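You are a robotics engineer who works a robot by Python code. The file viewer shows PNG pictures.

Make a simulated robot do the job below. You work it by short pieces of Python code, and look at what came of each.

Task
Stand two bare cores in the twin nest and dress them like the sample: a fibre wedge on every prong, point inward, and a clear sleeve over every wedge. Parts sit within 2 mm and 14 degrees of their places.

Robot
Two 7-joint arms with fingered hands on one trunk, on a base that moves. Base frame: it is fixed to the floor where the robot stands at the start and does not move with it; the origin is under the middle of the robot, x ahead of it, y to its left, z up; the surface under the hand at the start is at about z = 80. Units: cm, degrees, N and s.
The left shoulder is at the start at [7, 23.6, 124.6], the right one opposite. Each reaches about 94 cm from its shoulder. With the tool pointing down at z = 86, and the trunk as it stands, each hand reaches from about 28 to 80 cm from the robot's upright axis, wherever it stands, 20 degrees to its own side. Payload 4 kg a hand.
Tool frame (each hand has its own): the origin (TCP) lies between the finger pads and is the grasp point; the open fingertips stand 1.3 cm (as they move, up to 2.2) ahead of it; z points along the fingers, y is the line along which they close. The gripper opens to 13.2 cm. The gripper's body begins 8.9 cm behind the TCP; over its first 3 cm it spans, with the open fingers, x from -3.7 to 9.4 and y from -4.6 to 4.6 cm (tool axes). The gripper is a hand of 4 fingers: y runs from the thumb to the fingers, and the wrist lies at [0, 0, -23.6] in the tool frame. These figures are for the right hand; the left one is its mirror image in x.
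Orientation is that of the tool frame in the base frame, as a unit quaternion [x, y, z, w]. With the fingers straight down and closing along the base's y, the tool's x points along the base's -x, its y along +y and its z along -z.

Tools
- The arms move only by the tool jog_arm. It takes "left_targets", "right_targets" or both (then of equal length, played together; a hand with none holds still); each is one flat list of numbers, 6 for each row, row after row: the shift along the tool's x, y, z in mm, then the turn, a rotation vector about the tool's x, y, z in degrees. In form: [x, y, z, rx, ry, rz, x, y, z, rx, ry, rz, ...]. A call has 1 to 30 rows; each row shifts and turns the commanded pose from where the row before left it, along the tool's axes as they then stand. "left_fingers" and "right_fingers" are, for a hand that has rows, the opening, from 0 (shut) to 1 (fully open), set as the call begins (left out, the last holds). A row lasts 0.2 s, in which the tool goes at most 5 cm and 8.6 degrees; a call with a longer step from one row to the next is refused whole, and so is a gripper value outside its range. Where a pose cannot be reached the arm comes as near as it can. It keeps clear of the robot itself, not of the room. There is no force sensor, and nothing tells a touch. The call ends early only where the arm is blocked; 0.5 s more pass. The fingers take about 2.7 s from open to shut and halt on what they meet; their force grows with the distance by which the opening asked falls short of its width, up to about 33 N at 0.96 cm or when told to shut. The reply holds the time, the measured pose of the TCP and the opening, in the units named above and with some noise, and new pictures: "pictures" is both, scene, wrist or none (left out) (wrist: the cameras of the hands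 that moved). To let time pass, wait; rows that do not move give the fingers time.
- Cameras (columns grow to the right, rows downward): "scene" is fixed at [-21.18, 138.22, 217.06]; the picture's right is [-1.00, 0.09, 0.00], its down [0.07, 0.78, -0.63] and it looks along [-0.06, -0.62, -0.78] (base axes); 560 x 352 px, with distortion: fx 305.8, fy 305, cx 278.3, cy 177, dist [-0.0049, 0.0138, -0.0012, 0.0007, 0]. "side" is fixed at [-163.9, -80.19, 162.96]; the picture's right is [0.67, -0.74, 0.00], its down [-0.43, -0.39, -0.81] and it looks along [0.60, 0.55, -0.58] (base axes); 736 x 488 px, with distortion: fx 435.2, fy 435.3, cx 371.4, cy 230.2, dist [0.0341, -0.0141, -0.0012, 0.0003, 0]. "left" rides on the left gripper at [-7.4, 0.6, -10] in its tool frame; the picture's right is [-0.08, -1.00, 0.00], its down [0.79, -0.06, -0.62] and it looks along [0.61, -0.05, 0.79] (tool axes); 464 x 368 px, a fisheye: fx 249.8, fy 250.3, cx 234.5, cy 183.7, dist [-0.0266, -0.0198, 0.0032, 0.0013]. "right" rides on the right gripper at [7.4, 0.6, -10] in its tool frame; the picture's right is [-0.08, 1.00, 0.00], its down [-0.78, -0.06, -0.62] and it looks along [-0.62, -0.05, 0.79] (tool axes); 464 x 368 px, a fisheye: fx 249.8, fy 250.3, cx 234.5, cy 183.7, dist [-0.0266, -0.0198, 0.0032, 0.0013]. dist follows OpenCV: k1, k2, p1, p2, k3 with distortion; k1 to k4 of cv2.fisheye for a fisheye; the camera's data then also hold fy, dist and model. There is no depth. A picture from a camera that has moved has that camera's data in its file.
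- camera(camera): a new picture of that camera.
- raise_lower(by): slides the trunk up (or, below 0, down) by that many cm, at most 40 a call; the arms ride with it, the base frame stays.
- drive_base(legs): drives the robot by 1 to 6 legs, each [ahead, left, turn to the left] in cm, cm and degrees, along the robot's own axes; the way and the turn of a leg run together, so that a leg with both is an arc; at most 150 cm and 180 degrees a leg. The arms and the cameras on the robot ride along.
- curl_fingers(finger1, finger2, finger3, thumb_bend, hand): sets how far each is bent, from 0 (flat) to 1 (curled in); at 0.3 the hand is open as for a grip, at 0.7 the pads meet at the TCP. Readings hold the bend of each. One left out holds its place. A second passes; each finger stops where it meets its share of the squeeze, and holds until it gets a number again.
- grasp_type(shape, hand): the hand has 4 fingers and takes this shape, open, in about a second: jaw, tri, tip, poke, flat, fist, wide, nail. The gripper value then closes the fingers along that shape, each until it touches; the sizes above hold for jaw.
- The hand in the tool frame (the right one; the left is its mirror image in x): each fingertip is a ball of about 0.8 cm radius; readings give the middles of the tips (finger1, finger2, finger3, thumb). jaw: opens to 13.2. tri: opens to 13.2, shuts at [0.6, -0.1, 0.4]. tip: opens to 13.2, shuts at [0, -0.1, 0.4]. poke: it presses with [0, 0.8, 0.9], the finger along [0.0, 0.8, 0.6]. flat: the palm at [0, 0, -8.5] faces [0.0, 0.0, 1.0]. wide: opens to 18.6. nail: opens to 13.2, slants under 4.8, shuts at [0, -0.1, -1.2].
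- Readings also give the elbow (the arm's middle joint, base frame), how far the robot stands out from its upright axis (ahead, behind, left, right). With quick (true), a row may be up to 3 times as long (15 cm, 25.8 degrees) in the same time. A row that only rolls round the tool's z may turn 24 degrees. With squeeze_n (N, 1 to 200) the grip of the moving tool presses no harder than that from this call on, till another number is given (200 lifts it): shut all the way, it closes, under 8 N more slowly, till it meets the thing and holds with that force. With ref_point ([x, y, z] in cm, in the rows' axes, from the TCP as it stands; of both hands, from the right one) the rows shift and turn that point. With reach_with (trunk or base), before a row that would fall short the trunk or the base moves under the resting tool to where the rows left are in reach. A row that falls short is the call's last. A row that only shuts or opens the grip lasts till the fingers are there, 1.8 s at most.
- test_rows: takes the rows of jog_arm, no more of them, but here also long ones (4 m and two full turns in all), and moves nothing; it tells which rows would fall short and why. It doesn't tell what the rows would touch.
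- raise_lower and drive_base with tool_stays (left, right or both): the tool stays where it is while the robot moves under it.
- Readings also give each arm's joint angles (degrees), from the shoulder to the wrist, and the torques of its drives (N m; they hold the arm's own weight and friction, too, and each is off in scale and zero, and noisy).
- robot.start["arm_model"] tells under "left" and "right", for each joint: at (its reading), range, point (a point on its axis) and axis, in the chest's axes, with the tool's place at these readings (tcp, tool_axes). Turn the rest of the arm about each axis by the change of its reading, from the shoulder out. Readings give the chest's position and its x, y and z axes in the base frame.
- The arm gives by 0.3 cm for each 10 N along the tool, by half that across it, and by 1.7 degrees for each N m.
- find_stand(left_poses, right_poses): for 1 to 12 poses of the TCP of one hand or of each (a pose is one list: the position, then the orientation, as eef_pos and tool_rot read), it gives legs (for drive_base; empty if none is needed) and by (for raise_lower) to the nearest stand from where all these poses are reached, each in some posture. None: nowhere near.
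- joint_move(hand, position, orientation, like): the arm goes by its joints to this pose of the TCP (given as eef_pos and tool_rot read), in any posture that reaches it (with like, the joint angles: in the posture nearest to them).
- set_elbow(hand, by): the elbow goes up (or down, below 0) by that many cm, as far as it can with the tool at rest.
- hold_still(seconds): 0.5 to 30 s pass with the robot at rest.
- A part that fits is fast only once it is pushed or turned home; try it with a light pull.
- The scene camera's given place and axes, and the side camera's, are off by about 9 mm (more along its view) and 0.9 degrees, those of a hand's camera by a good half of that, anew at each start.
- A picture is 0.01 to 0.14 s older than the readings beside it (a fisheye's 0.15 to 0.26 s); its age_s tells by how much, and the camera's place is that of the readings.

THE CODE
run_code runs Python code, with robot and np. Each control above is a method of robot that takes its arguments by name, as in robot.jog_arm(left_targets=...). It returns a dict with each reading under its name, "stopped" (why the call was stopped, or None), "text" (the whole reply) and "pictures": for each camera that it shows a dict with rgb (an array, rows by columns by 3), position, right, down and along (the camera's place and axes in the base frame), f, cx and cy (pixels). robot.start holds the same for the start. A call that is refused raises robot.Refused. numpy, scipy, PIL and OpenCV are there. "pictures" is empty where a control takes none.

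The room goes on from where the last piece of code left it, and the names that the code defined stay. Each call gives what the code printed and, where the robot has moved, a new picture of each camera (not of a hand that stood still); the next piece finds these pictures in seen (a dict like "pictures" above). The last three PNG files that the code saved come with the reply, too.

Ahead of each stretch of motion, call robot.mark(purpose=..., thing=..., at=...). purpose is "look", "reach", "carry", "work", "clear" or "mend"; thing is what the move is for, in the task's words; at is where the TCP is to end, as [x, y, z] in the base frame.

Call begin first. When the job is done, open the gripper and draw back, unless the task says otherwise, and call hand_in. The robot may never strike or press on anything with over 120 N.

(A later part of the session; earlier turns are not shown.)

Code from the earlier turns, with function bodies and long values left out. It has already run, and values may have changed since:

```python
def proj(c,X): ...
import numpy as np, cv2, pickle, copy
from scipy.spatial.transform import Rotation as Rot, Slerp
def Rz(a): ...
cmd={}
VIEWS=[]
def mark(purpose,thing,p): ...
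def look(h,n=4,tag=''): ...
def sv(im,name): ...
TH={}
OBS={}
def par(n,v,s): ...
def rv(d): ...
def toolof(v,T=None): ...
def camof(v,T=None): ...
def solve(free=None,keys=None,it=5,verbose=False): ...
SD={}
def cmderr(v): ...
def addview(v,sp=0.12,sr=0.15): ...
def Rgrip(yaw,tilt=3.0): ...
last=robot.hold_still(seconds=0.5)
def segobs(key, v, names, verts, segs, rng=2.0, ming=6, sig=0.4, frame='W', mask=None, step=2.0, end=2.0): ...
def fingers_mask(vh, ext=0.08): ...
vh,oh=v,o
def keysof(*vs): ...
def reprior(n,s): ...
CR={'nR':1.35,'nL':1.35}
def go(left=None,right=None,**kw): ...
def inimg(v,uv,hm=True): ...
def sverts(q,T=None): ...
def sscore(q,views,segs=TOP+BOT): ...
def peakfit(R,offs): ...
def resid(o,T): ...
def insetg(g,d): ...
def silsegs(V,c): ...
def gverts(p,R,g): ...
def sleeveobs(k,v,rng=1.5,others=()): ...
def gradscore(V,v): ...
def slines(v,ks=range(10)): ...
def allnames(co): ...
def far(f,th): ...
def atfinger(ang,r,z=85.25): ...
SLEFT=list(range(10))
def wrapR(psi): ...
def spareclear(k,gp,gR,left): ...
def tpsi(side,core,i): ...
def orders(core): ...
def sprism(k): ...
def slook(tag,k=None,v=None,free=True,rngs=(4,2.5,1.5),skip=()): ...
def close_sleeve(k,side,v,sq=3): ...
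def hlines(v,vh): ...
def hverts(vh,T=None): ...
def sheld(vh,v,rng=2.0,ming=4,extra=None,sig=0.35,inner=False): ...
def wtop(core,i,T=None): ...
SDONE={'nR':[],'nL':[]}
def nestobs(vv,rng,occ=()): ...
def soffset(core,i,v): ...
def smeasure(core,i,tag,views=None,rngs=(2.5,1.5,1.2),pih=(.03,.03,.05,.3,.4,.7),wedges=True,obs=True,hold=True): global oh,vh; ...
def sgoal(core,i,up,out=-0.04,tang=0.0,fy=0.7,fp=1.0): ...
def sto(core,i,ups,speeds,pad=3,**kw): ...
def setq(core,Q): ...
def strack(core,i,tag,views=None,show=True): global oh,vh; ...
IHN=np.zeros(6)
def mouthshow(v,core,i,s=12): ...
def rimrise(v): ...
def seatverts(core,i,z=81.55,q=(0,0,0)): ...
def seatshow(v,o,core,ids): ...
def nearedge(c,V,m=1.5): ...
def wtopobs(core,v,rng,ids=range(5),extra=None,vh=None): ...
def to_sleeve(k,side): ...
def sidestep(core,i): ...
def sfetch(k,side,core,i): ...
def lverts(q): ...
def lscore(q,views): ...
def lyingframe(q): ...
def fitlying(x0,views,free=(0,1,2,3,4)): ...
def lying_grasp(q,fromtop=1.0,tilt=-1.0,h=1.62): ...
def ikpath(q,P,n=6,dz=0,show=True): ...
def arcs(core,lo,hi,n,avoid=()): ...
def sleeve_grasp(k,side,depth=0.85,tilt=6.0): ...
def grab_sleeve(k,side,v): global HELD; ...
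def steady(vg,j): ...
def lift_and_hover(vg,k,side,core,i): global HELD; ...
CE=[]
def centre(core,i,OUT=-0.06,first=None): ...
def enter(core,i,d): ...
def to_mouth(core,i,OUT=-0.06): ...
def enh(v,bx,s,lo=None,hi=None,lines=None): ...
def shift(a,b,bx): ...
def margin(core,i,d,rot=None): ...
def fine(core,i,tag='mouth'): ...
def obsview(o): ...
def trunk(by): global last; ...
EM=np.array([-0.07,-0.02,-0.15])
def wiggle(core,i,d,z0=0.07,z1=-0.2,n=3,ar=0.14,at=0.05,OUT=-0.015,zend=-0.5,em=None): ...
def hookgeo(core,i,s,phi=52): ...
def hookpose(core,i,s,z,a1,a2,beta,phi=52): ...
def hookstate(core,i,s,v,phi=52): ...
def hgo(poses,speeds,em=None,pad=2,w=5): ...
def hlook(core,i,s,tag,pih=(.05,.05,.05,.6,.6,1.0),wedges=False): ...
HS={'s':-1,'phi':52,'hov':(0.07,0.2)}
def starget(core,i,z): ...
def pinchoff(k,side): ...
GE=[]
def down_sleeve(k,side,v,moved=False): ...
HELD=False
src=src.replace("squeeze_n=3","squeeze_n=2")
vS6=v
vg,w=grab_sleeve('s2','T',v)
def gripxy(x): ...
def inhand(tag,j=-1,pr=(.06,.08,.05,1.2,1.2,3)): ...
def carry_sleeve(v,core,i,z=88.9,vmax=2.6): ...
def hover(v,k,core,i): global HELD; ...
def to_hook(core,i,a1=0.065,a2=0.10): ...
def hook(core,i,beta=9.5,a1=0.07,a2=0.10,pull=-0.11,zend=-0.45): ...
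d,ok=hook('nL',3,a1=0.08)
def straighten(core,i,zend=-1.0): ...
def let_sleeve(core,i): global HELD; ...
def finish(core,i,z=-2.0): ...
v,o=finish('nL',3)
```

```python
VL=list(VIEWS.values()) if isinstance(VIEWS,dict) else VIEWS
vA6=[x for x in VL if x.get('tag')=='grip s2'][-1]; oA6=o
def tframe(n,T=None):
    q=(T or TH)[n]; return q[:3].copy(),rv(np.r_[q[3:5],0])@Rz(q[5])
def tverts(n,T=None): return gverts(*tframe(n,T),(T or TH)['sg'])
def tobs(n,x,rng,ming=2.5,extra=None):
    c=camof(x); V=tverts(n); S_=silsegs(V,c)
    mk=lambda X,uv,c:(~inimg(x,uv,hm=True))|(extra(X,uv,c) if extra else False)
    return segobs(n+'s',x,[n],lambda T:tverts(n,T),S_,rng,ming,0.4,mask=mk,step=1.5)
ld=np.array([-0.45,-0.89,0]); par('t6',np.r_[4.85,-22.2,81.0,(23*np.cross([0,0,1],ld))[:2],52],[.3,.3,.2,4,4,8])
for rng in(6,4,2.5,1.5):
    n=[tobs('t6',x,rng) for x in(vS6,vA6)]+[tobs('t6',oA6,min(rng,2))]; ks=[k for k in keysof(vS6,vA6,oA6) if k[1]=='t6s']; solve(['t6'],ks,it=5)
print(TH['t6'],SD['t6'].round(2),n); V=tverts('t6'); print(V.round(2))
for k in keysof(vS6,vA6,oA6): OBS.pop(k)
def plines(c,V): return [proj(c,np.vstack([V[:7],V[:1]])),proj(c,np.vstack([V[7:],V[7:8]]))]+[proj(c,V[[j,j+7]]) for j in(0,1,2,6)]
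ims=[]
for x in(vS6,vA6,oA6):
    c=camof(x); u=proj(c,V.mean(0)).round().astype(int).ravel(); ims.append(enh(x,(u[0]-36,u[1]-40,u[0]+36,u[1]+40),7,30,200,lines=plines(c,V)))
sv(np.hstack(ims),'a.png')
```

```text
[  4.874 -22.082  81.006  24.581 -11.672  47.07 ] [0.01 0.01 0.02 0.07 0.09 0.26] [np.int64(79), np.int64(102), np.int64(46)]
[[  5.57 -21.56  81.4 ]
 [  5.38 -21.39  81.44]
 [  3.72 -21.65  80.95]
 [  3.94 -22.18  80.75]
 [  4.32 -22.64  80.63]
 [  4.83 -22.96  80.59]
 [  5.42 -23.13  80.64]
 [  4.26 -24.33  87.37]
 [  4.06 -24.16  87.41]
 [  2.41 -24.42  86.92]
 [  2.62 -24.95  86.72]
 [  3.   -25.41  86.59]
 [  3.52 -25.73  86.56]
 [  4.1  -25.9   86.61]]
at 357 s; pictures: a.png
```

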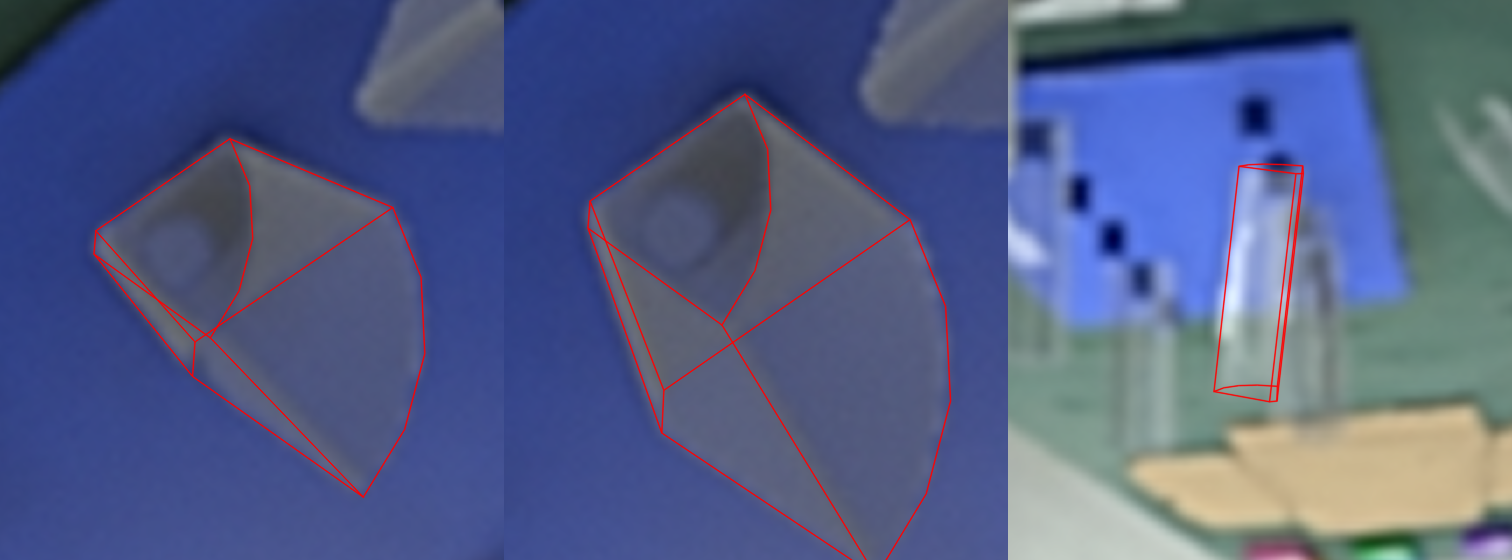

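```python
pd=Rz(64.6)[:,0]; R6=Rgrip(154.6,-10.0); print(R6.round(2))
fc=np.array([0.0,2.75,0.52]); F0=np.r_[np.array([3.36,-25.57])-1.05*pd[:2],85.9]; P6=F0-R6@fc; print('TCP',P6)
for y_,z_ in((10.1,-1.1),(9.5,-0.6)): print([ (P6+R6@np.array([sx,y_,z_])).round(1) for sx in(-2.3,2.3)])
print('thumb',(P6+R6@np.array([0,-2.9,0.36])).round(2), spareclear('s6',P6,R6,SLEFT))
EMAT=np.array([-0.17,-0.02,-0.1]); hv=P6-EMAT+[0,0,3.4]; p0,R0=cmd['right']; S_=Slerp([0,1],Rot.from_matrix([R0,R6])); u=(hv-p0)[:2]/np.linalg.norm((hv-p0)[:2])
mark('mend','clear sleeve',P6)
go(right=[(np.r_[p0[:2]+2*u,92.6],S_(0.05).as_matrix(),2.5),(np.r_[hv[:2]-2.5*u,91.2],S_(0.93).as_matrix(),4.5),(hv,R6,2.0)],rf=0.30,pad=2)
v=slook('pre s6'); print(last['right_fingertips'])
reprior('t6',[.05,.05,.03,1,1,2])
for rng in(2.5,1.5): tobs('t6',v,rng,extra=fingers_mask(v,0.15)); solve(['t6'],[k for k in keysof(v) if k[1]=='t6s'],it=4)
print(TH['t6']); 
for k in keysof(v): OBS.pop(k)
sv(enh(v,(150,60,320,200),7,10,200,lines=plines(camof(v),tverts('t6'))),'a.png')
```

```text
[[ 0.9  -0.42  0.07]
 [-0.43 -0.89  0.16]
 [ 0.   -0.17 -0.98]]
TCP [  4.033 -24.154  86.89 ]
[array([ -2.4, -32.3,  86.2]), array([  1.8, -34.3,  86.2])]
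[array([ -2.1, -31.7,  85.8]), array([  2.1, -33.7,  85.8])]
thumb [  5.28 -21.52  87.04] (np.float64(-1.05), 's3')
right t 360.1 at [  4.18 -24.22  90.58] yaw 154.5 err [-0.02 -0.08  0.19] [-0.13 -0.12 -0.09] grip 3.91 q [112.0, 49.3, -125.9, 113.1, -57.2, 6.2, -93.5]
pre s6 n 368 rms 0.37 view [ 0.086 -0.02   0.031 -0.042  0.037 -0.064] sd [0.01 0.   0.01 0.02 0.05 0.02] cmderr [-0.184 -0.047  0.19 ] [-0.025 -0.052  0.012] 
[[2.34, 9.95, -0.89], [-0.03, 2.83, 0.48], [-2.34, 10.34, -1.24], [-0.07, -2.89, 0.48]]
[  4.898 -22.075  81.005  24.704 -12.368  46.451]
at 361 s; pictures: scene, right, side, a.png
```

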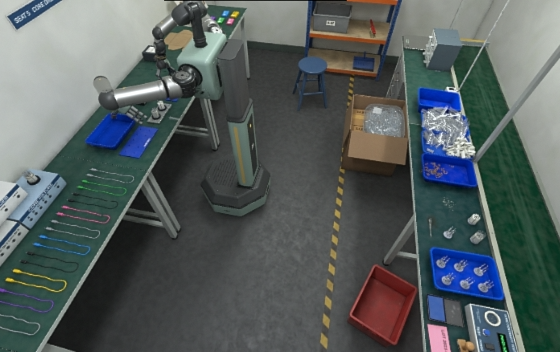

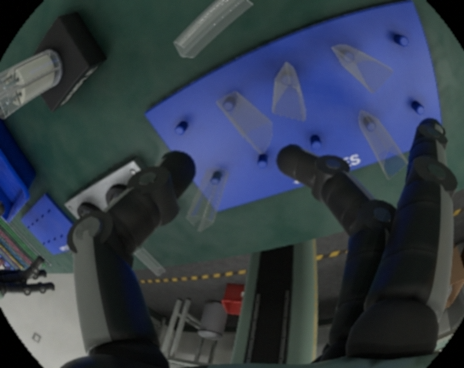

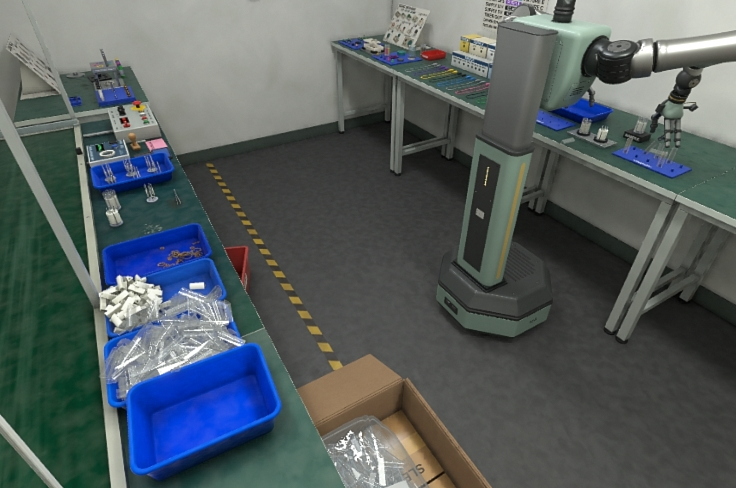

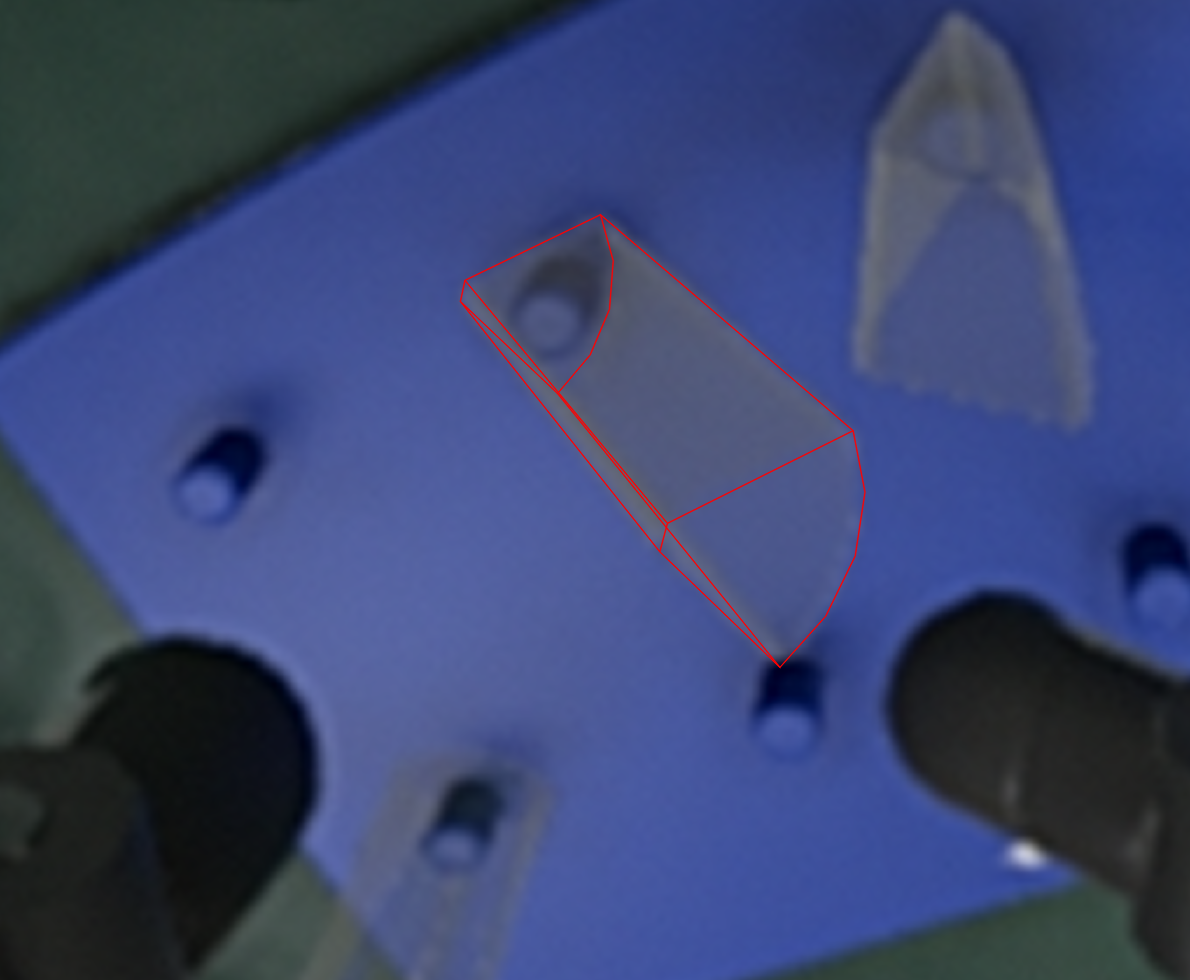

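```python
R6=Rgrip(154.6,10.0); fc=np.array([0.0,2.8,0.5]); V=tverts('t6'); bk=0.62*V[11]+0.38*V[13]; print(bk)
F0=np.r_[bk[:2]-1.15*pd[:2],85.9]; P6=F0-R6@fc; print(P6,spareclear('s6',P6,R6,SLEFT),(P6+R6@np.array([0,-2.9,0.4])).round(2))
e=0.5*(cmderr(v)[0]+EMAT); e[2]=-0.03; Pc=P6-e; Pe=Pc+3.05*pd+[0,0,0.45]
mark('mend','clear sleeve',Pe)
go(right=[(Pc+[0,0,2.7],R6,1.0),(Pc+[0,0,0.15],R6,0.8),(Pc+0.3*pd,R6,0.3),(Pc+1.2*pd+[0,0,0.15],R6,0.35),(Pe,R6,0.4)],ease=False,w=5,pad=3)
v=slook('swept s6'); 
for k in keysof(v): OBS.pop(k)
sv(enh(v,(150,60,320,200),7,10,200,lines=plines(camof(v),gverts(np.r_[4.8,-22.3,80.67],Rz(47),TH['sg']))),'a.png')
```

```text
[  3.363 -25.594  86.572]
[  4.09  -24.064  85.906] (np.float64(-0.69), 's3') [  5.28 -21.55  85.01]
right t 364.7 at [  5.54 -21.14  86.33] yaw 154.5 err [-0.04  0.13 -0.06] [ 0.02  0.13 -0.09] grip 3.91 q [105.7, 23.9, -127.8, 96.9, -67.5, 11.4, -85.5]
swept s6 n 456 rms 0.35 view [-0.018  0.057  0.045 -0.011  0.079  0.16 ] sd [0.   0.   0.01 0.02 0.05 0.02] cmderr [-0.179  0.142 -0.08 ] [-0.089  0.126  0.036]
at 365 s; pictures: scene, right, side, a.png
```

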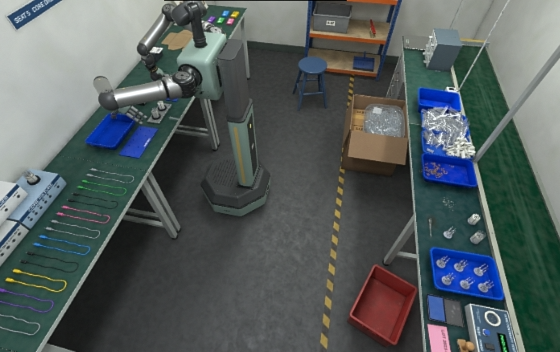

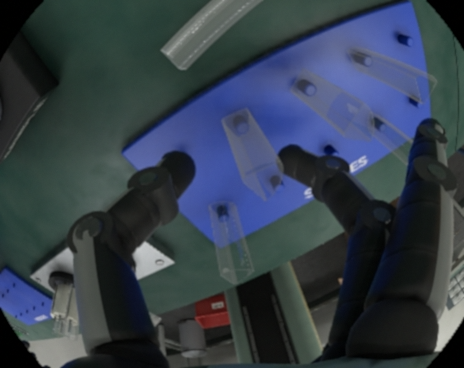

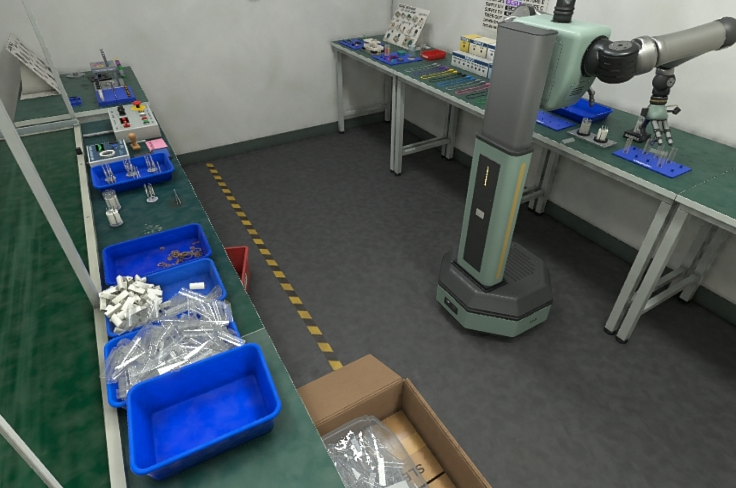

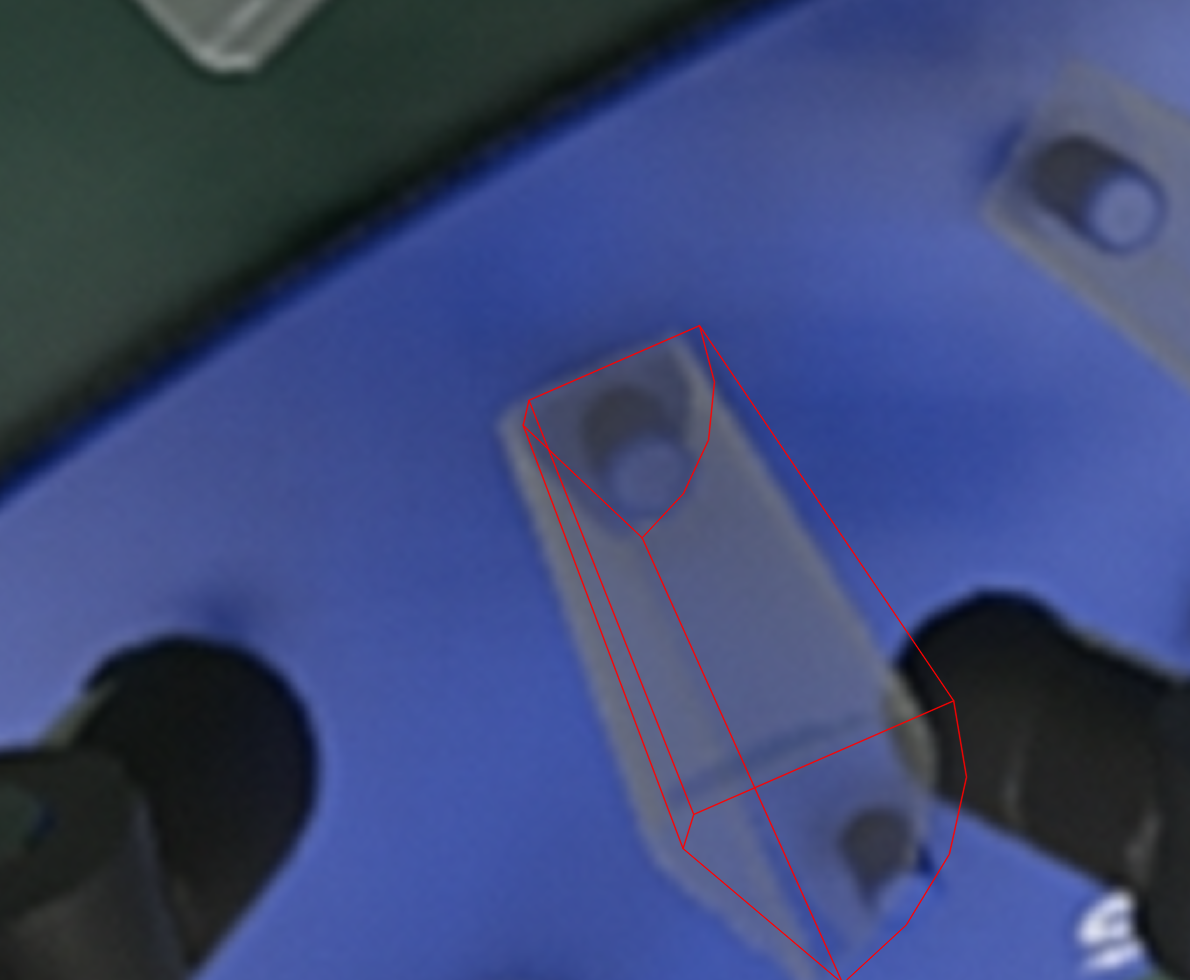

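```python
SLEFT.append(6); par('s6',[4.92,-22.1,47.0],[.15,.15,6])
vn='v%d'%v['id']
for rng in(5,3,2,1.3): sleeveobs(6,v,rng,SLEFT); solve(['s6'],keysof(v))
for k in keysof(v): OBS.pop(k)
print(TH['s6'],SD['s6'])
c=camof(v); L=[]
for j in SLEFT: L+=plines(c,sprism(j))
sv(enh(v,(190,30,450,290),5,10,200,lines=L),'a.png')
gp,gR,psi=sleeve_grasp('s6','T'); print(gp,psi,spareclear('s6',gp,gR,SLEFT))
```

```text
[  4.87  -22.092  47.203] [0.006 0.003 0.324]
[  4.865 -22.068  86.957] 137.203158261422 (np.float64(0.56), 's3')
at 365 s; pictures: a.png
```

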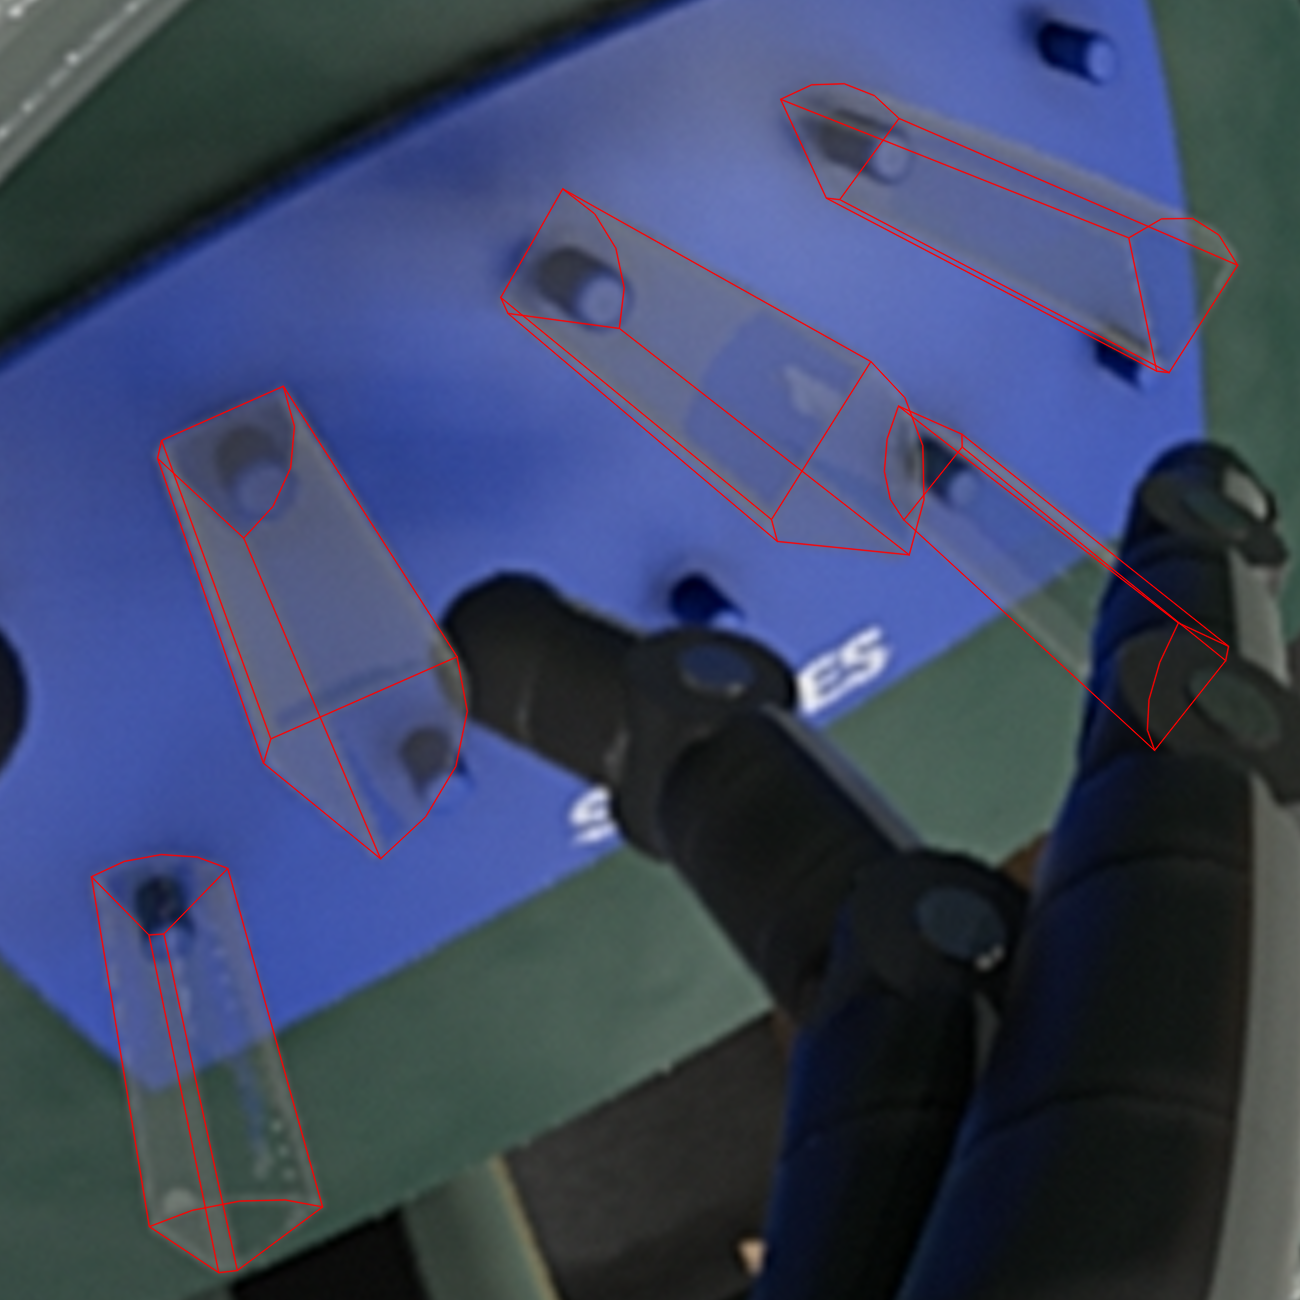

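```python
gp,gR,psi=sleeve_grasp('s6','T'); GE[:]=[cmderr(v)[0],EMAT,EMAT]; e=np.mean(GE,0); p0,R0=cmd['right']
mark('reach','clear sleeve',gp)
go(right=[(gp-e,gR,0.4)],ease=False,w=4,pad=2)
src=src.replace("squeeze_n=2,pad=3","squeeze_n=2,pad=3 if last['right_grip_width']<3.4 else 5"); exec(src)
vg,w=grab_sleeve('s6','T',v,moved=True); gripxy(vg)
```

```text
right t 366.2 at [  4.98 -22.02  87.07] yaw 137.2 err [-0.06  0.08  0.02] [ 0.05  0.08 -0.02] grip 3.91 q [105.3, 30.7, -124.5, 100.0, -67.3, 10.3, -71.1]
at s6 n 571 rms 0.35 view [-0.071 -0.02   0.102 -0.114  0.271  0.215] sd [0.   0.   0.   0.02 0.03 0.02] cmderr [-0.219  0.158 -0.058] [-0.066  0.318  0.098] [  4.897 -22.096  46.911]
   pinch off by: across 0.142 along 0.039 up -0.035 yaw -0.4
right t 366.9 at [  4.99 -22.01  87.06] yaw 137.3 err [-0.09  0.14  0.01] [0.06 0.08 0.13] grip 3.91 q [105.3, 30.6, -124.5, 100.0, -67.3, 10.3, -71.1]
at s6 n 562 rms 0.36 view [-0.044 -0.057  0.105  0.058  0.194  0.122] sd [0.   0.   0.01 0.02 0.04 0.02] cmderr [-0.232  0.179 -0.064] [0.071 0.269 0.05 ] [  4.903 -22.095  46.3  ]
   pinch off by: across 0.100 along 0.036 up -0.029 yaw -1.0
right t 367.6 at [  5.06 -22.03  86.94] yaw 137.3 err [-0.04  0.15 -0.11] [0.06 0.08 0.13] grip 3.91 q [105.2, 30.6, -124.6, 99.6, -67.3, 10.4, -71.4]
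at s6 n 598 rms 0.36 view [ 0.026 -0.061  0.091  0.075  0.212 -0.083] sd [0.   0.   0.   0.02 0.03 0.02] cmderr [-0.088  0.105 -0.148] [ 0.116  0.274 -0.013] [  4.909 -22.106  46.586]
   pinch off by: across -0.073 along 0.086 up 0.054 yaw -0.6
right t 368.3 at [  5.   -21.85  86.94] yaw 137.3 err [-0.06  0.32 -0.11] [0.06 0.08 0.13] grip 3.91 q [105.2, 30.6, -124.5, 99.9, -67.3, 10.3, -71.2]
at s6 n 573 rms 0.37 view [-0.048 -0.039 -0.022 -0.077  0.156 -0.109] sd [0.   0.   0.   0.02 0.04 0.02] cmderr [-0.203  0.22  -0.142] [0.082 0.31  0.108] [  4.905 -22.095  46.455]
   pinch off by: across 0.108 along 0.063 up 0.049 yaw -0.9
right t 369.0 at [  5.03 -21.87  86.96] yaw 137.3 err [-0.06  0.34 -0.09] [0.06 0.08 0.13] grip 3.91 q [105.2, 30.6, -124.5, 99.8, -67.3, 10.3, -71.2]
at s6 n 597 rms 0.36 view [-0.048 -0.05  -0.013 -0.063  0.125 -0.155] sd [0.   0.   0.   0.02 0.03 0.02] cmderr [-0.196  0.227 -0.103] [0.099 0.275 0.033] [  4.908 -22.1    46.326]
   pinch off by: across 0.078 along 0.064 up 0.009 yaw -0.9
Traceback (most recent call last):
  File "code216", line 5, in <module>
    vg,w=grab_sleeve('s6','T',v,moved=True); gripxy(vg)
         ~~~~~~~~~~~^^^^^^^^^^^^^^^^^^^^^^^
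  File "code196", line 18, in down_sleeve
    raise RuntimeError('not centred')
RuntimeError: not centred
at 369 s; pictures: scene, right, side
```

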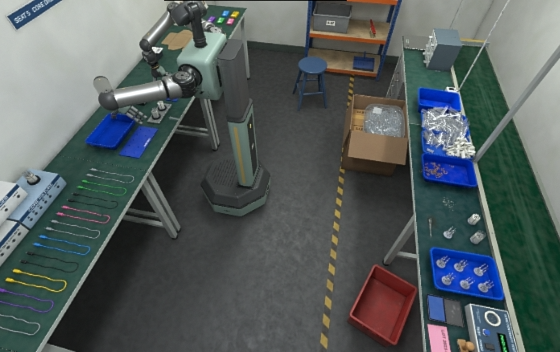

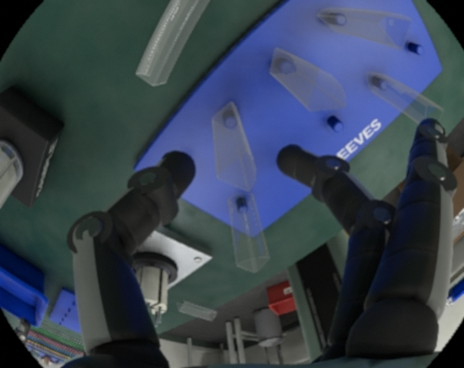

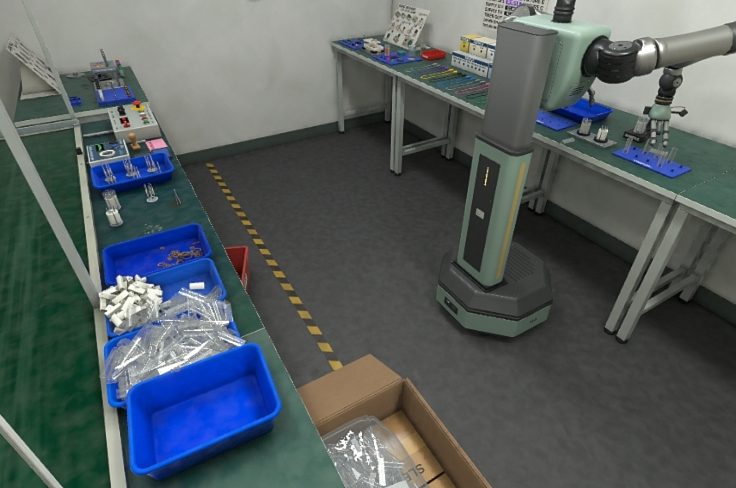

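```python
XT=-0.035
def down_sleeve(k,side,v,moved=False):
    if not moved:
        gp,gR,psi=sleeve_grasp(k,side); e,er=cmderr(v); GE[:]=[e,e,EMAT]; e=np.mean(GE,0); gRc=rv(-0.6*er)@gR; gp=gp-XT*gR[:,0]
        go(right=[(gp-e+[0,0,1.3],gRc,1.3),(gp-e,gRc,0.7)],ease=False,pad=2)
    for it in range(5):
        for kk in keysof(v): OBS.pop(kk)
        v,d,dl,dyaw=pinchoff(k,side); e=cmderr(v)[0]; GE.append(e); X=toolof(v)[1][:,0]; ex=dl[0]-XT
        if abs(ex)<0.06 and abs(dl[1])<0.16 and abs(dyaw)<2.5: return v
        if it==4: break
        st=d-XT*X+0.35*(e-np.mean(GE[-4:],0)); st[2]=0
        p0,R0=cmd['right']; go(right=[(p0+st,Rz(dyaw if abs(dyaw)>1.5 else 0)@R0,0.3)],ease=False,pad=2)
    raise RuntimeError('not centred')
VL=list(VIEWS.values()) if isinstance(VIEWS,dict) else VIEWS; vlast=[x for x in VL if x.get('tag')=='at s6'][-1]
vg,w=grab_sleeve('s6','T',vlast,moved=True); gripxy(vg)
```

```text
at s6 n 582 rms 0.36 view [-0.049 -0.049 -0.014 -0.068  0.12  -0.148] sd [0.   0.   0.   0.02 0.03 0.02] cmderr [-0.197  0.228 -0.103] [0.094 0.27  0.039] [  4.908 -22.1    46.253]
   pinch off by: across 0.080 along 0.064 up 0.010 yaw -1.0
right t 369.9 at [  4.98 -22.14  86.98] yaw 137.3 err [-0.14  0.17 -0.07] [0.06 0.08 0.13] grip 3.91 q [105.2, 30.7, -124.6, 99.7, -67.3, 10.3, -71.5]
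at s6 n 599 rms 0.36 view [ 0.135 -0.076  0.008  0.071  0.171 -0.122] sd [0.   0.   0.   0.02 0.03 0.02] cmderr [-0.047  0.198 -0.179] [ 0.126  0.334 -0.035] [  4.906 -22.113  46.97 ]
   pinch off by: across -0.144 along 0.101 up 0.086 yaw -0.2
right t 370.6 at [  4.98 -22.15  86.99] yaw 137.3 err [-0.03  0.16 -0.06] [0.06 0.08 0.13] grip 3.91 q [105.2, 30.7, -124.6, 99.7, -67.3, 10.4, -71.5]
at s6 n 588 rms 0.36 view [ 0.042 -0.091  0.027  0.061  0.181 -0.051] sd [0.   0.   0.   0.02 0.03 0.02] cmderr [-0.032  0.176 -0.152] [0.115 0.329 0.025] [  4.904 -22.111  46.903]
   pinch off by: across -0.098 along 0.023 up 0.059 yaw -0.4
right t 371.3 at [  4.97 -22.04  87.01] yaw 137.3 err [-0.02  0.26 -0.04] [0.06 0.08 0.13] grip 3.91 q [105.2, 30.7, -124.5, 99.9, -67.4, 10.3, -71.3]
at s6 n 583 rms 0.36 view [-0.128  0.004 -0.088  0.103  0.136 -0.047] sd [0.   0.   0.   0.02 0.04 0.02] cmderr [-0.113  0.231 -0.109] [0.118 0.297 0.061] [  4.905 -22.103  46.575]
   pinch off by: across 0.027 along -0.007 up 0.016 yaw -0.7
right t 372.1 at [  5.13 -22.19  87.  ] yaw 137.3 err [ 0.1   0.14 -0.05] [0.06 0.08 0.13] grip 3.91 q [105.2, 30.8, -124.5, 99.9, -67.4, 10.3, -71.4]
at s6 n 589 rms 0.39 view [-0.033 -0.02   0.038  0.125  0.145  0.024] sd [0.   0.   0.   0.02 0.04 0.02] cmderr [-0.16   0.253 -0.117] [0.093 0.302 0.073] [  4.905 -22.099  46.342]
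   pinch off by: across 0.021 along -0.014 up 0.024 yaw -1.0
right t 374.5 at [  5.12 -22.15  87.01] yaw 137.3 err [ 0.08  0.17 -0.04] [0.06 0.08 0.13] grip 1.66 q [105.2, 30.8, -124.5, 99.9, -67.4, 10.3, -71.4]
tips [[2.37, 9.57, -0.62], [-0.1, 1.54, 0.48], [-2.26, 9.44, -0.66], [-0.01, -1.77, 0.27]]
grip s6 n 475 rms 0.39 view [-0.004 -0.083  0.058  0.146  0.085 -0.026] sd [0.   0.   0.01 0.02 0.04 0.02] cmderr [-0.144  0.226 -0.087] [0.112 0.245 0.041] 
expected in hand [ -0.037  -0.677  -6.255  -6.084   0.257 -90.915]
ih [ -0.038  -0.537  -6.18   -5.831   0.034 -91.002] [0.01 0.01 0.03 0.09 0.15 0.39] (np.int64(57), np.int64(29), np.int64(35)) rms 0.24 width 1.66
   in the pinch: point [ 0.051 -0.903] ridge [0.019 0.926] rim z -0.47
at 375 s; pictures: scene, right, side, g.png
```

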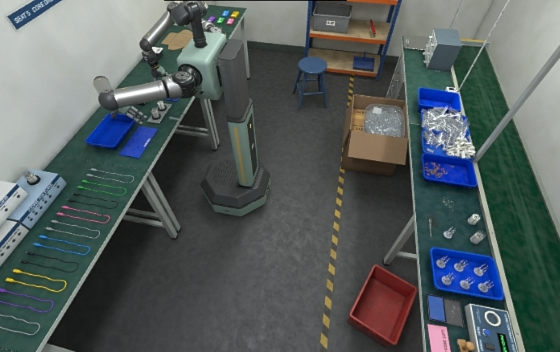

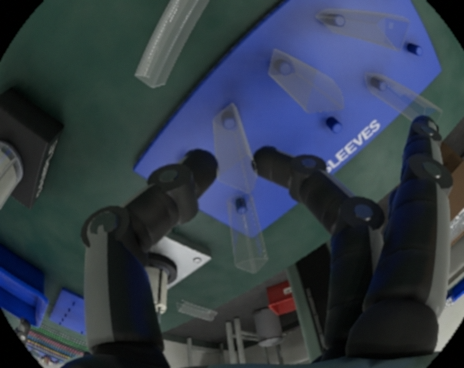

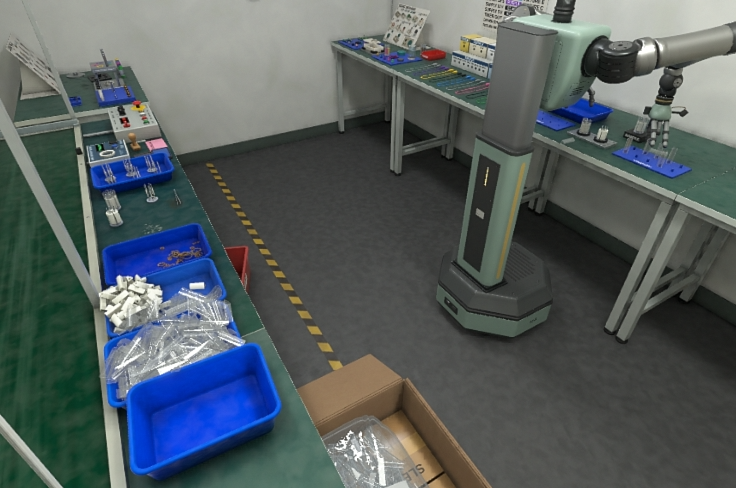

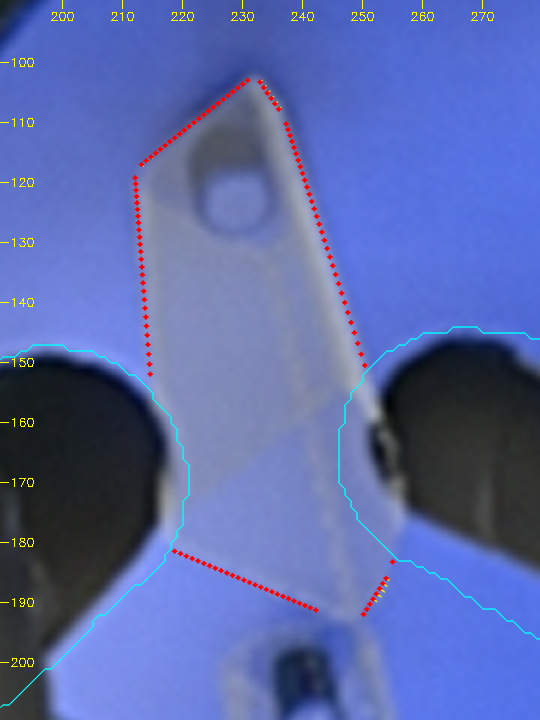

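```python
VL=list(VIEWS.values()) if isinstance(VIEWS,dict) else VIEWS
prev=None; pt=None; D_=[]
for x in VL:
    if x.get('hand')!='right' or 'v%d'%x['id'] not in TH or x['read']['clock']<288 or x['tag'].startswith(('obs','lost','lift','stead')): continue
    if np.abs(TH['v%d'%x['id']]).max()==0: continue
    if pt==x['read']['clock']: continue
    pt=x['read']['clock']; e=cmderr(x)[0]; st=x['cmd'][0]-prev[0] if prev else np.zeros(3); de=e-prev[1] if prev else e*0; prev=(x['cmd'][0],e)
    if 0<np.linalg.norm(st)<1.2: print('%6.1f %-10s'%(pt,x['tag'][:10]),'step',st.round(3),'moved',(st+de).round(3),'err',e.round(2))
    else: print('%6.1f %-10s'%(pt,x['tag'][:10]),'-----',st.round(1),'err',e.round(2))
```

```text
288.7 hover s nL ----- [0. 0. 0.] err [-0.21  0.08  0.05]
 291.7 mouth 0    ----- [ 0.6  0.1 -2.7] err [ 0.01 -0.11 -0.16]
 293.0 mouth 1    step [-0.15   0.181  0.109] moved [-0.076  0.233  0.057] err [ 0.08 -0.05 -0.21]
 294.4 mouth 2    step [-0.077 -0.042  0.053] moved [-0.153  0.023  0.148] err [ 0.    0.01 -0.12]
 295.5 mouth 3    step [ 0.069 -0.063 -0.096] moved [-0.039 -0.137 -0.09 ] err [-0.1  -0.06 -0.11]
 296.4 mouth 1    step [ 0.097  0.08  -0.026] moved [ 0.093  0.027 -0.036] err [-0.11 -0.11 -0.12]
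 297.7 in         step [ 0.    0.   -0.43] moved [ 0.074  0.056 -0.457] err [-0.04 -0.06 -0.15]
 298.6 avg        step [0.   0.   0.42] moved [0.012 0.134 0.31 ] err [-0.02  0.08 -0.26]
 299.5 avg        step [-0.004 -0.07  -0.065] moved [-0.084 -0.132  0.03 ] err [-0.1   0.01 -0.16]
 300.8 in         step [ 0.     0.    -0.514] moved [ 0.077  0.064 -0.411] err [-0.03  0.08 -0.06]
 302.1 avg        step [-0.051 -0.069  0.36 ] moved [-0.108 -0.233  0.306] err [-0.08 -0.09 -0.11]
 305.0 mouth      step [0.08 0.09 0.03] moved [ 0.025  0.14  -0.032] err [-0.14 -0.04 -0.18]
 305.7 mouth      step [ 0.025 -0.03   0.   ] moved [ 0.144 -0.001 -0.054] err [-0.02 -0.01 -0.23]
 306.3 mouth      step [0.   0.   0.15] moved [-0.035 -0.028  0.194] err [-0.05 -0.04 -0.19]
 308.5 in         step [-0.05  -0.055 -0.699] moved [-0.08  -0.137 -0.571] err [-0.08 -0.12 -0.06]
 309.8 lean       ----- [-0.8 -0.7  0.9] err [-0.07 -0.06 -0.13]
 310.9 hooked     step [ 0.052  0.193 -0.737] moved [ 0.163  0.241 -0.682] err [ 0.04 -0.01 -0.07]
 312.2 straight   step [ 0.625  0.646 -0.662] moved [ 0.521  0.67  -0.811] err [-0.06  0.01 -0.22]
 313.4 deep       step [-0.014  0.014 -1.   ] moved [ 0.026 -0.094 -1.01 ] err [-0.02 -0.09 -0.23]
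 316.7 up s nL2   ----- [0.  0.  2.2] err [-0.17 -0.17 -0.27]
 319.5 pre s5     ----- [  5.7 -22.2  -2.7] err [-0.22  0.07 -0.26]
 321.1 at s5      ----- [ 0.  -0.1 -2.7] err [-0.29  0.1  -0.09]
 322.0 at s5      step [ 0.098 -0.047  0.   ] moved [ 0.197 -0.141  0.006] err [-0.19  0.01 -0.08]
 322.9 at s5      step [-0.079  0.079  0.   ] moved [-0.015  0.009 -0.012] err [-0.12 -0.06 -0.09]
 323.6 at s5      step [-0.064  0.069  0.   ] moved [-0.111  0.09   0.009] err [-0.17 -0.04 -0.08]
 325.2 grip s5    ----- [0. 0. 0.] err [-0.17 -0.04 -0.07]
 329.7 hover s nL ----- [-2.5 22.4  8.2] err [-0.08 -0.01 -0.14]
 333.6 pre s2     ----- [ -3.4 -32.4  -5.5] err [-0.24 -0.07 -0.03]
 335.3 at s2      ----- [ 0.1  0.  -2.8] err [-0.15 -0.03 -0.14]
 336.9 grip s2    ----- [0. 0. 0.] err [-0.16 -0.04 -0.11]
 345.9 hover s nL ----- [ 1.3 29.8  8.1] err [-0.11  0.08 -0.1 ]
 348.3 lean nL3   ----- [-0.   0.1 -2.2] err [-0.25  0.04 -0.13]
 350.8 hooked     step [-0.125  0.13  -0.789] moved [-0.032  0.151 -0.762] err [-0.15  0.06 -0.11]
 353.6 straight   step [-0.46   0.796 -0.632] moved [-0.392  0.73  -0.677] err [-0.09 -0.   -0.15]
 354.5 deep       step [-0.02  -0.003 -0.994] moved [-0.07   0.062 -0.964] err [-0.14  0.06 -0.12]
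 357.2 up s nL3   ----- [0.  0.  2.2] err [-0.28 -0.12 -0.17]
 360.1 pre s6     ----- [  4.5 -27.7  -2.3] err [-0.18 -0.05  0.19]
 364.7 swept s6   ----- [ 1.4  2.9 -4. ] err [-0.18  0.14 -0.08]
 366.2 at s6      step [-0.537 -0.827  0.664] moved [-0.577 -0.811  0.686] err [-0.22  0.16 -0.06]
 366.9 at s6      step [ 0.048 -0.053  0.   ] moved [ 0.035 -0.032 -0.006] err [-0.23  0.18 -0.06]
 367.6 at s6      step [ 0.016 -0.023  0.   ] moved [ 0.161 -0.097 -0.083] err [-0.09  0.1  -0.15]
 368.3 at s6      step [-0.037  0.001  0.   ] moved [-0.152  0.117  0.006] err [-0.2   0.22 -0.14]
 369.0 at s6      step [ 0.022 -0.027  0.   ] moved [ 0.029 -0.02   0.039] err [-0.2   0.23 -0.1 ]
 369.9 at s6      step [ 0.032 -0.113  0.   ] moved [ 0.181 -0.142 -0.077] err [-0.05  0.2  -0.18]
 370.6 at s6      step [-0.103 -0.002  0.   ] moved [-0.087 -0.023  0.027] err [-0.03  0.18 -0.15]
 371.3 at s6      step [-0.027  0.02   0.   ] moved [-0.108  0.075  0.043] err [-0.11  0.23 -0.11]
 372.1 at s6      step [ 0.046 -0.028  0.   ] moved [-0.    -0.006 -0.008] err [-0.16  0.25 -0.12]
 374.5 grip s6    ----- [0. 0. 0.] err [-0.14  0.23 -0.09]
at 375 s; pictures: none, as the robot has not moved
```

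```python
XT=-0.015
def take(vg,k,core,i,s,phi=52,hov=(0.07,0.2)):
    v2,ch=steady(vg,int(k[1])); ap,rd=gripxy(v2)
    assert abs(ch[5])<1.5 and abs(ap[0]-0.02)<0.075 and abs(rd[0]-0.02)<0.12,'grip not square'
    HS.update(s=s,phi=phi,hov=hov); return hover(v2,k,core,i)
d,rot=take(vg,'s6','nR',2,1)
```

```text
steady? change [-0.    0.    0.02 -0.02 -0.06  0.11] tips [[2.37, 9.57, -0.62], [-0.1, 1.54, 0.48], [-2.26, 9.44, -0.66], [-0.01, -1.77, 0.27]]
   in the pinch: point [ 0.058 -0.903] ridge [0.03  0.926] rim z -0.49
right t 380.5 at [-1.98 -4.24 95.23] yaw 67.9 err [0.02 0.19 0.05] [-0.29  0.03 -0.  ] grip 1.66 q [107.1, 22.8, -106.2, 117.8, -68.2, 6.0, 26.7]
yaw 67.89455712196568
hover s nR2 ih [ -0.032  -0.518  -6.195  -5.458  -0.136 -91.289] sd [0.03 0.01 0.03 0.2  0.32 0.74] core [ 0.026 -4.294 13.291] zw 86.169 rms 0.19 0.22 0.32 cmderr [0.024 0.269 0.028]
   wedges [[-0.03, -0.02, -3.01], [-0.0, 0.06, -5.13], [-0.02, 0.02, -1.64], [0.02, -0.01, -3.84], [-0.01, 0.0, -0.65]]
   sleeve foot against wedge top: out 0.184 tang -0.067 up 2.886 | lean -7.2 5.6 | yaw -0.9 (wedge -1.6)
   in the pinch: point [ 0.067 -0.921] ridge [0.026 0.907] rim z -0.46
   hook corner: flank -0.157 back 0.140 up 2.732 | lean 9.1 side 0.1 | yaw 0.4
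at 381 s; pictures: scene, right, side, m.png
```

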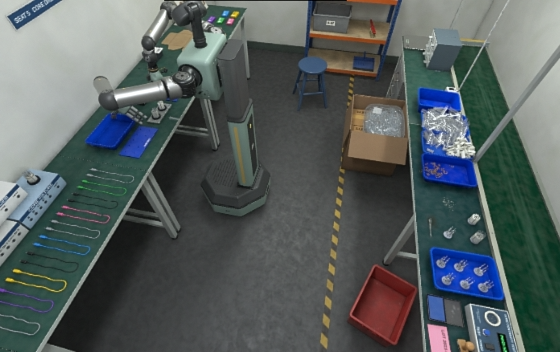

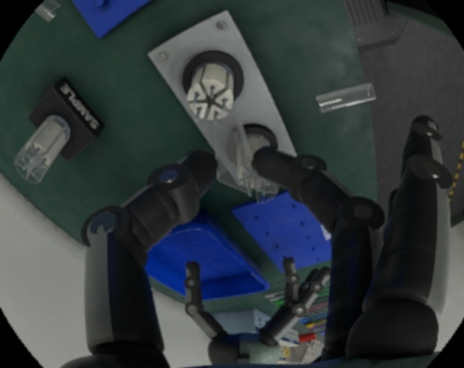

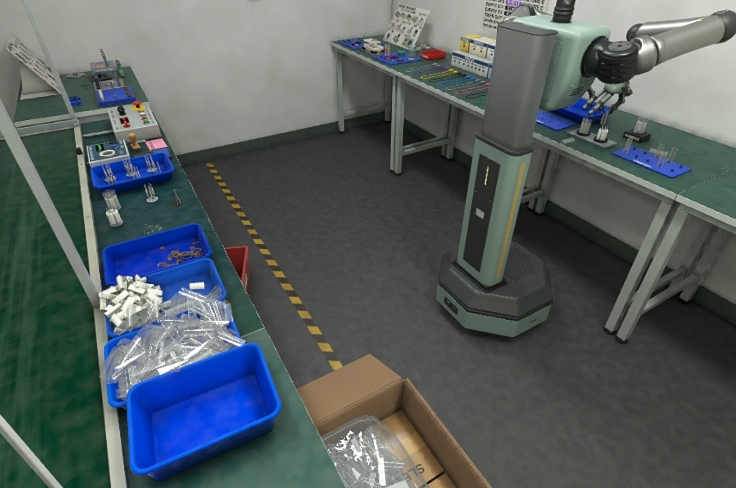

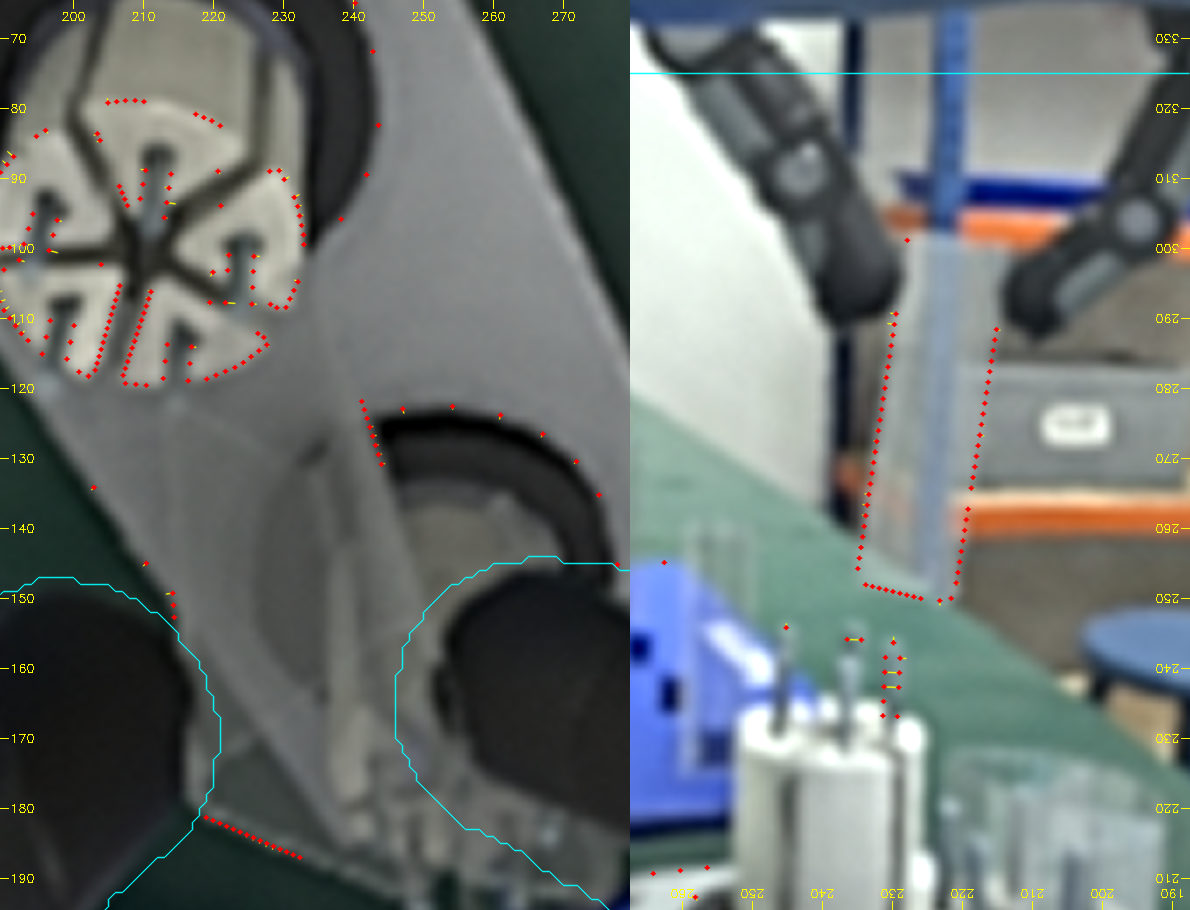

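```python
EM[:]=[-0.03,0.21,-0.05]
hs=to_hook('nR',2)
```

```text
right t 383.4 at [-2.08 -4.56 92.76] yaw 67.4 err [-0.1   0.06 -0.07] [-0.15 -0.18 -0.1 ] grip 1.66 q [105.2, 22.6, -108.7, 117.9, -66.1, 2.5, 26.5]
lean nR2 ih [ -0.013  -0.535  -6.212  -5.614  -0.297 -91.18 ] sd [0.03 0.01 0.03 0.17 0.3  0.68] core [ 0.012 -4.305 13.38 ] zw 86.171 rms 0.24 0.20 0.34 cmderr [-0.068  0.167 -0.03 ]
   wedges [[-0.03, -0.01, -3.28], [0.0, 0.07, -4.81], [-0.01, 0.01, -2.19], [0.02, -0.02, -4.03], [-0.02, 0.01, -0.41]]
   sleeve foot against wedge top: out 0.070 tang 0.155 up 0.472 | lean -7.6 6.3 | yaw -1.3 (wedge -2.2)
   j1 torque 25.64
   hook corner: flank 0.093 back 0.095 up 0.306 | lean 9.9 side -0.1 | yaw 0.4
at 383 s; pictures: scene, right, side, m.png
```

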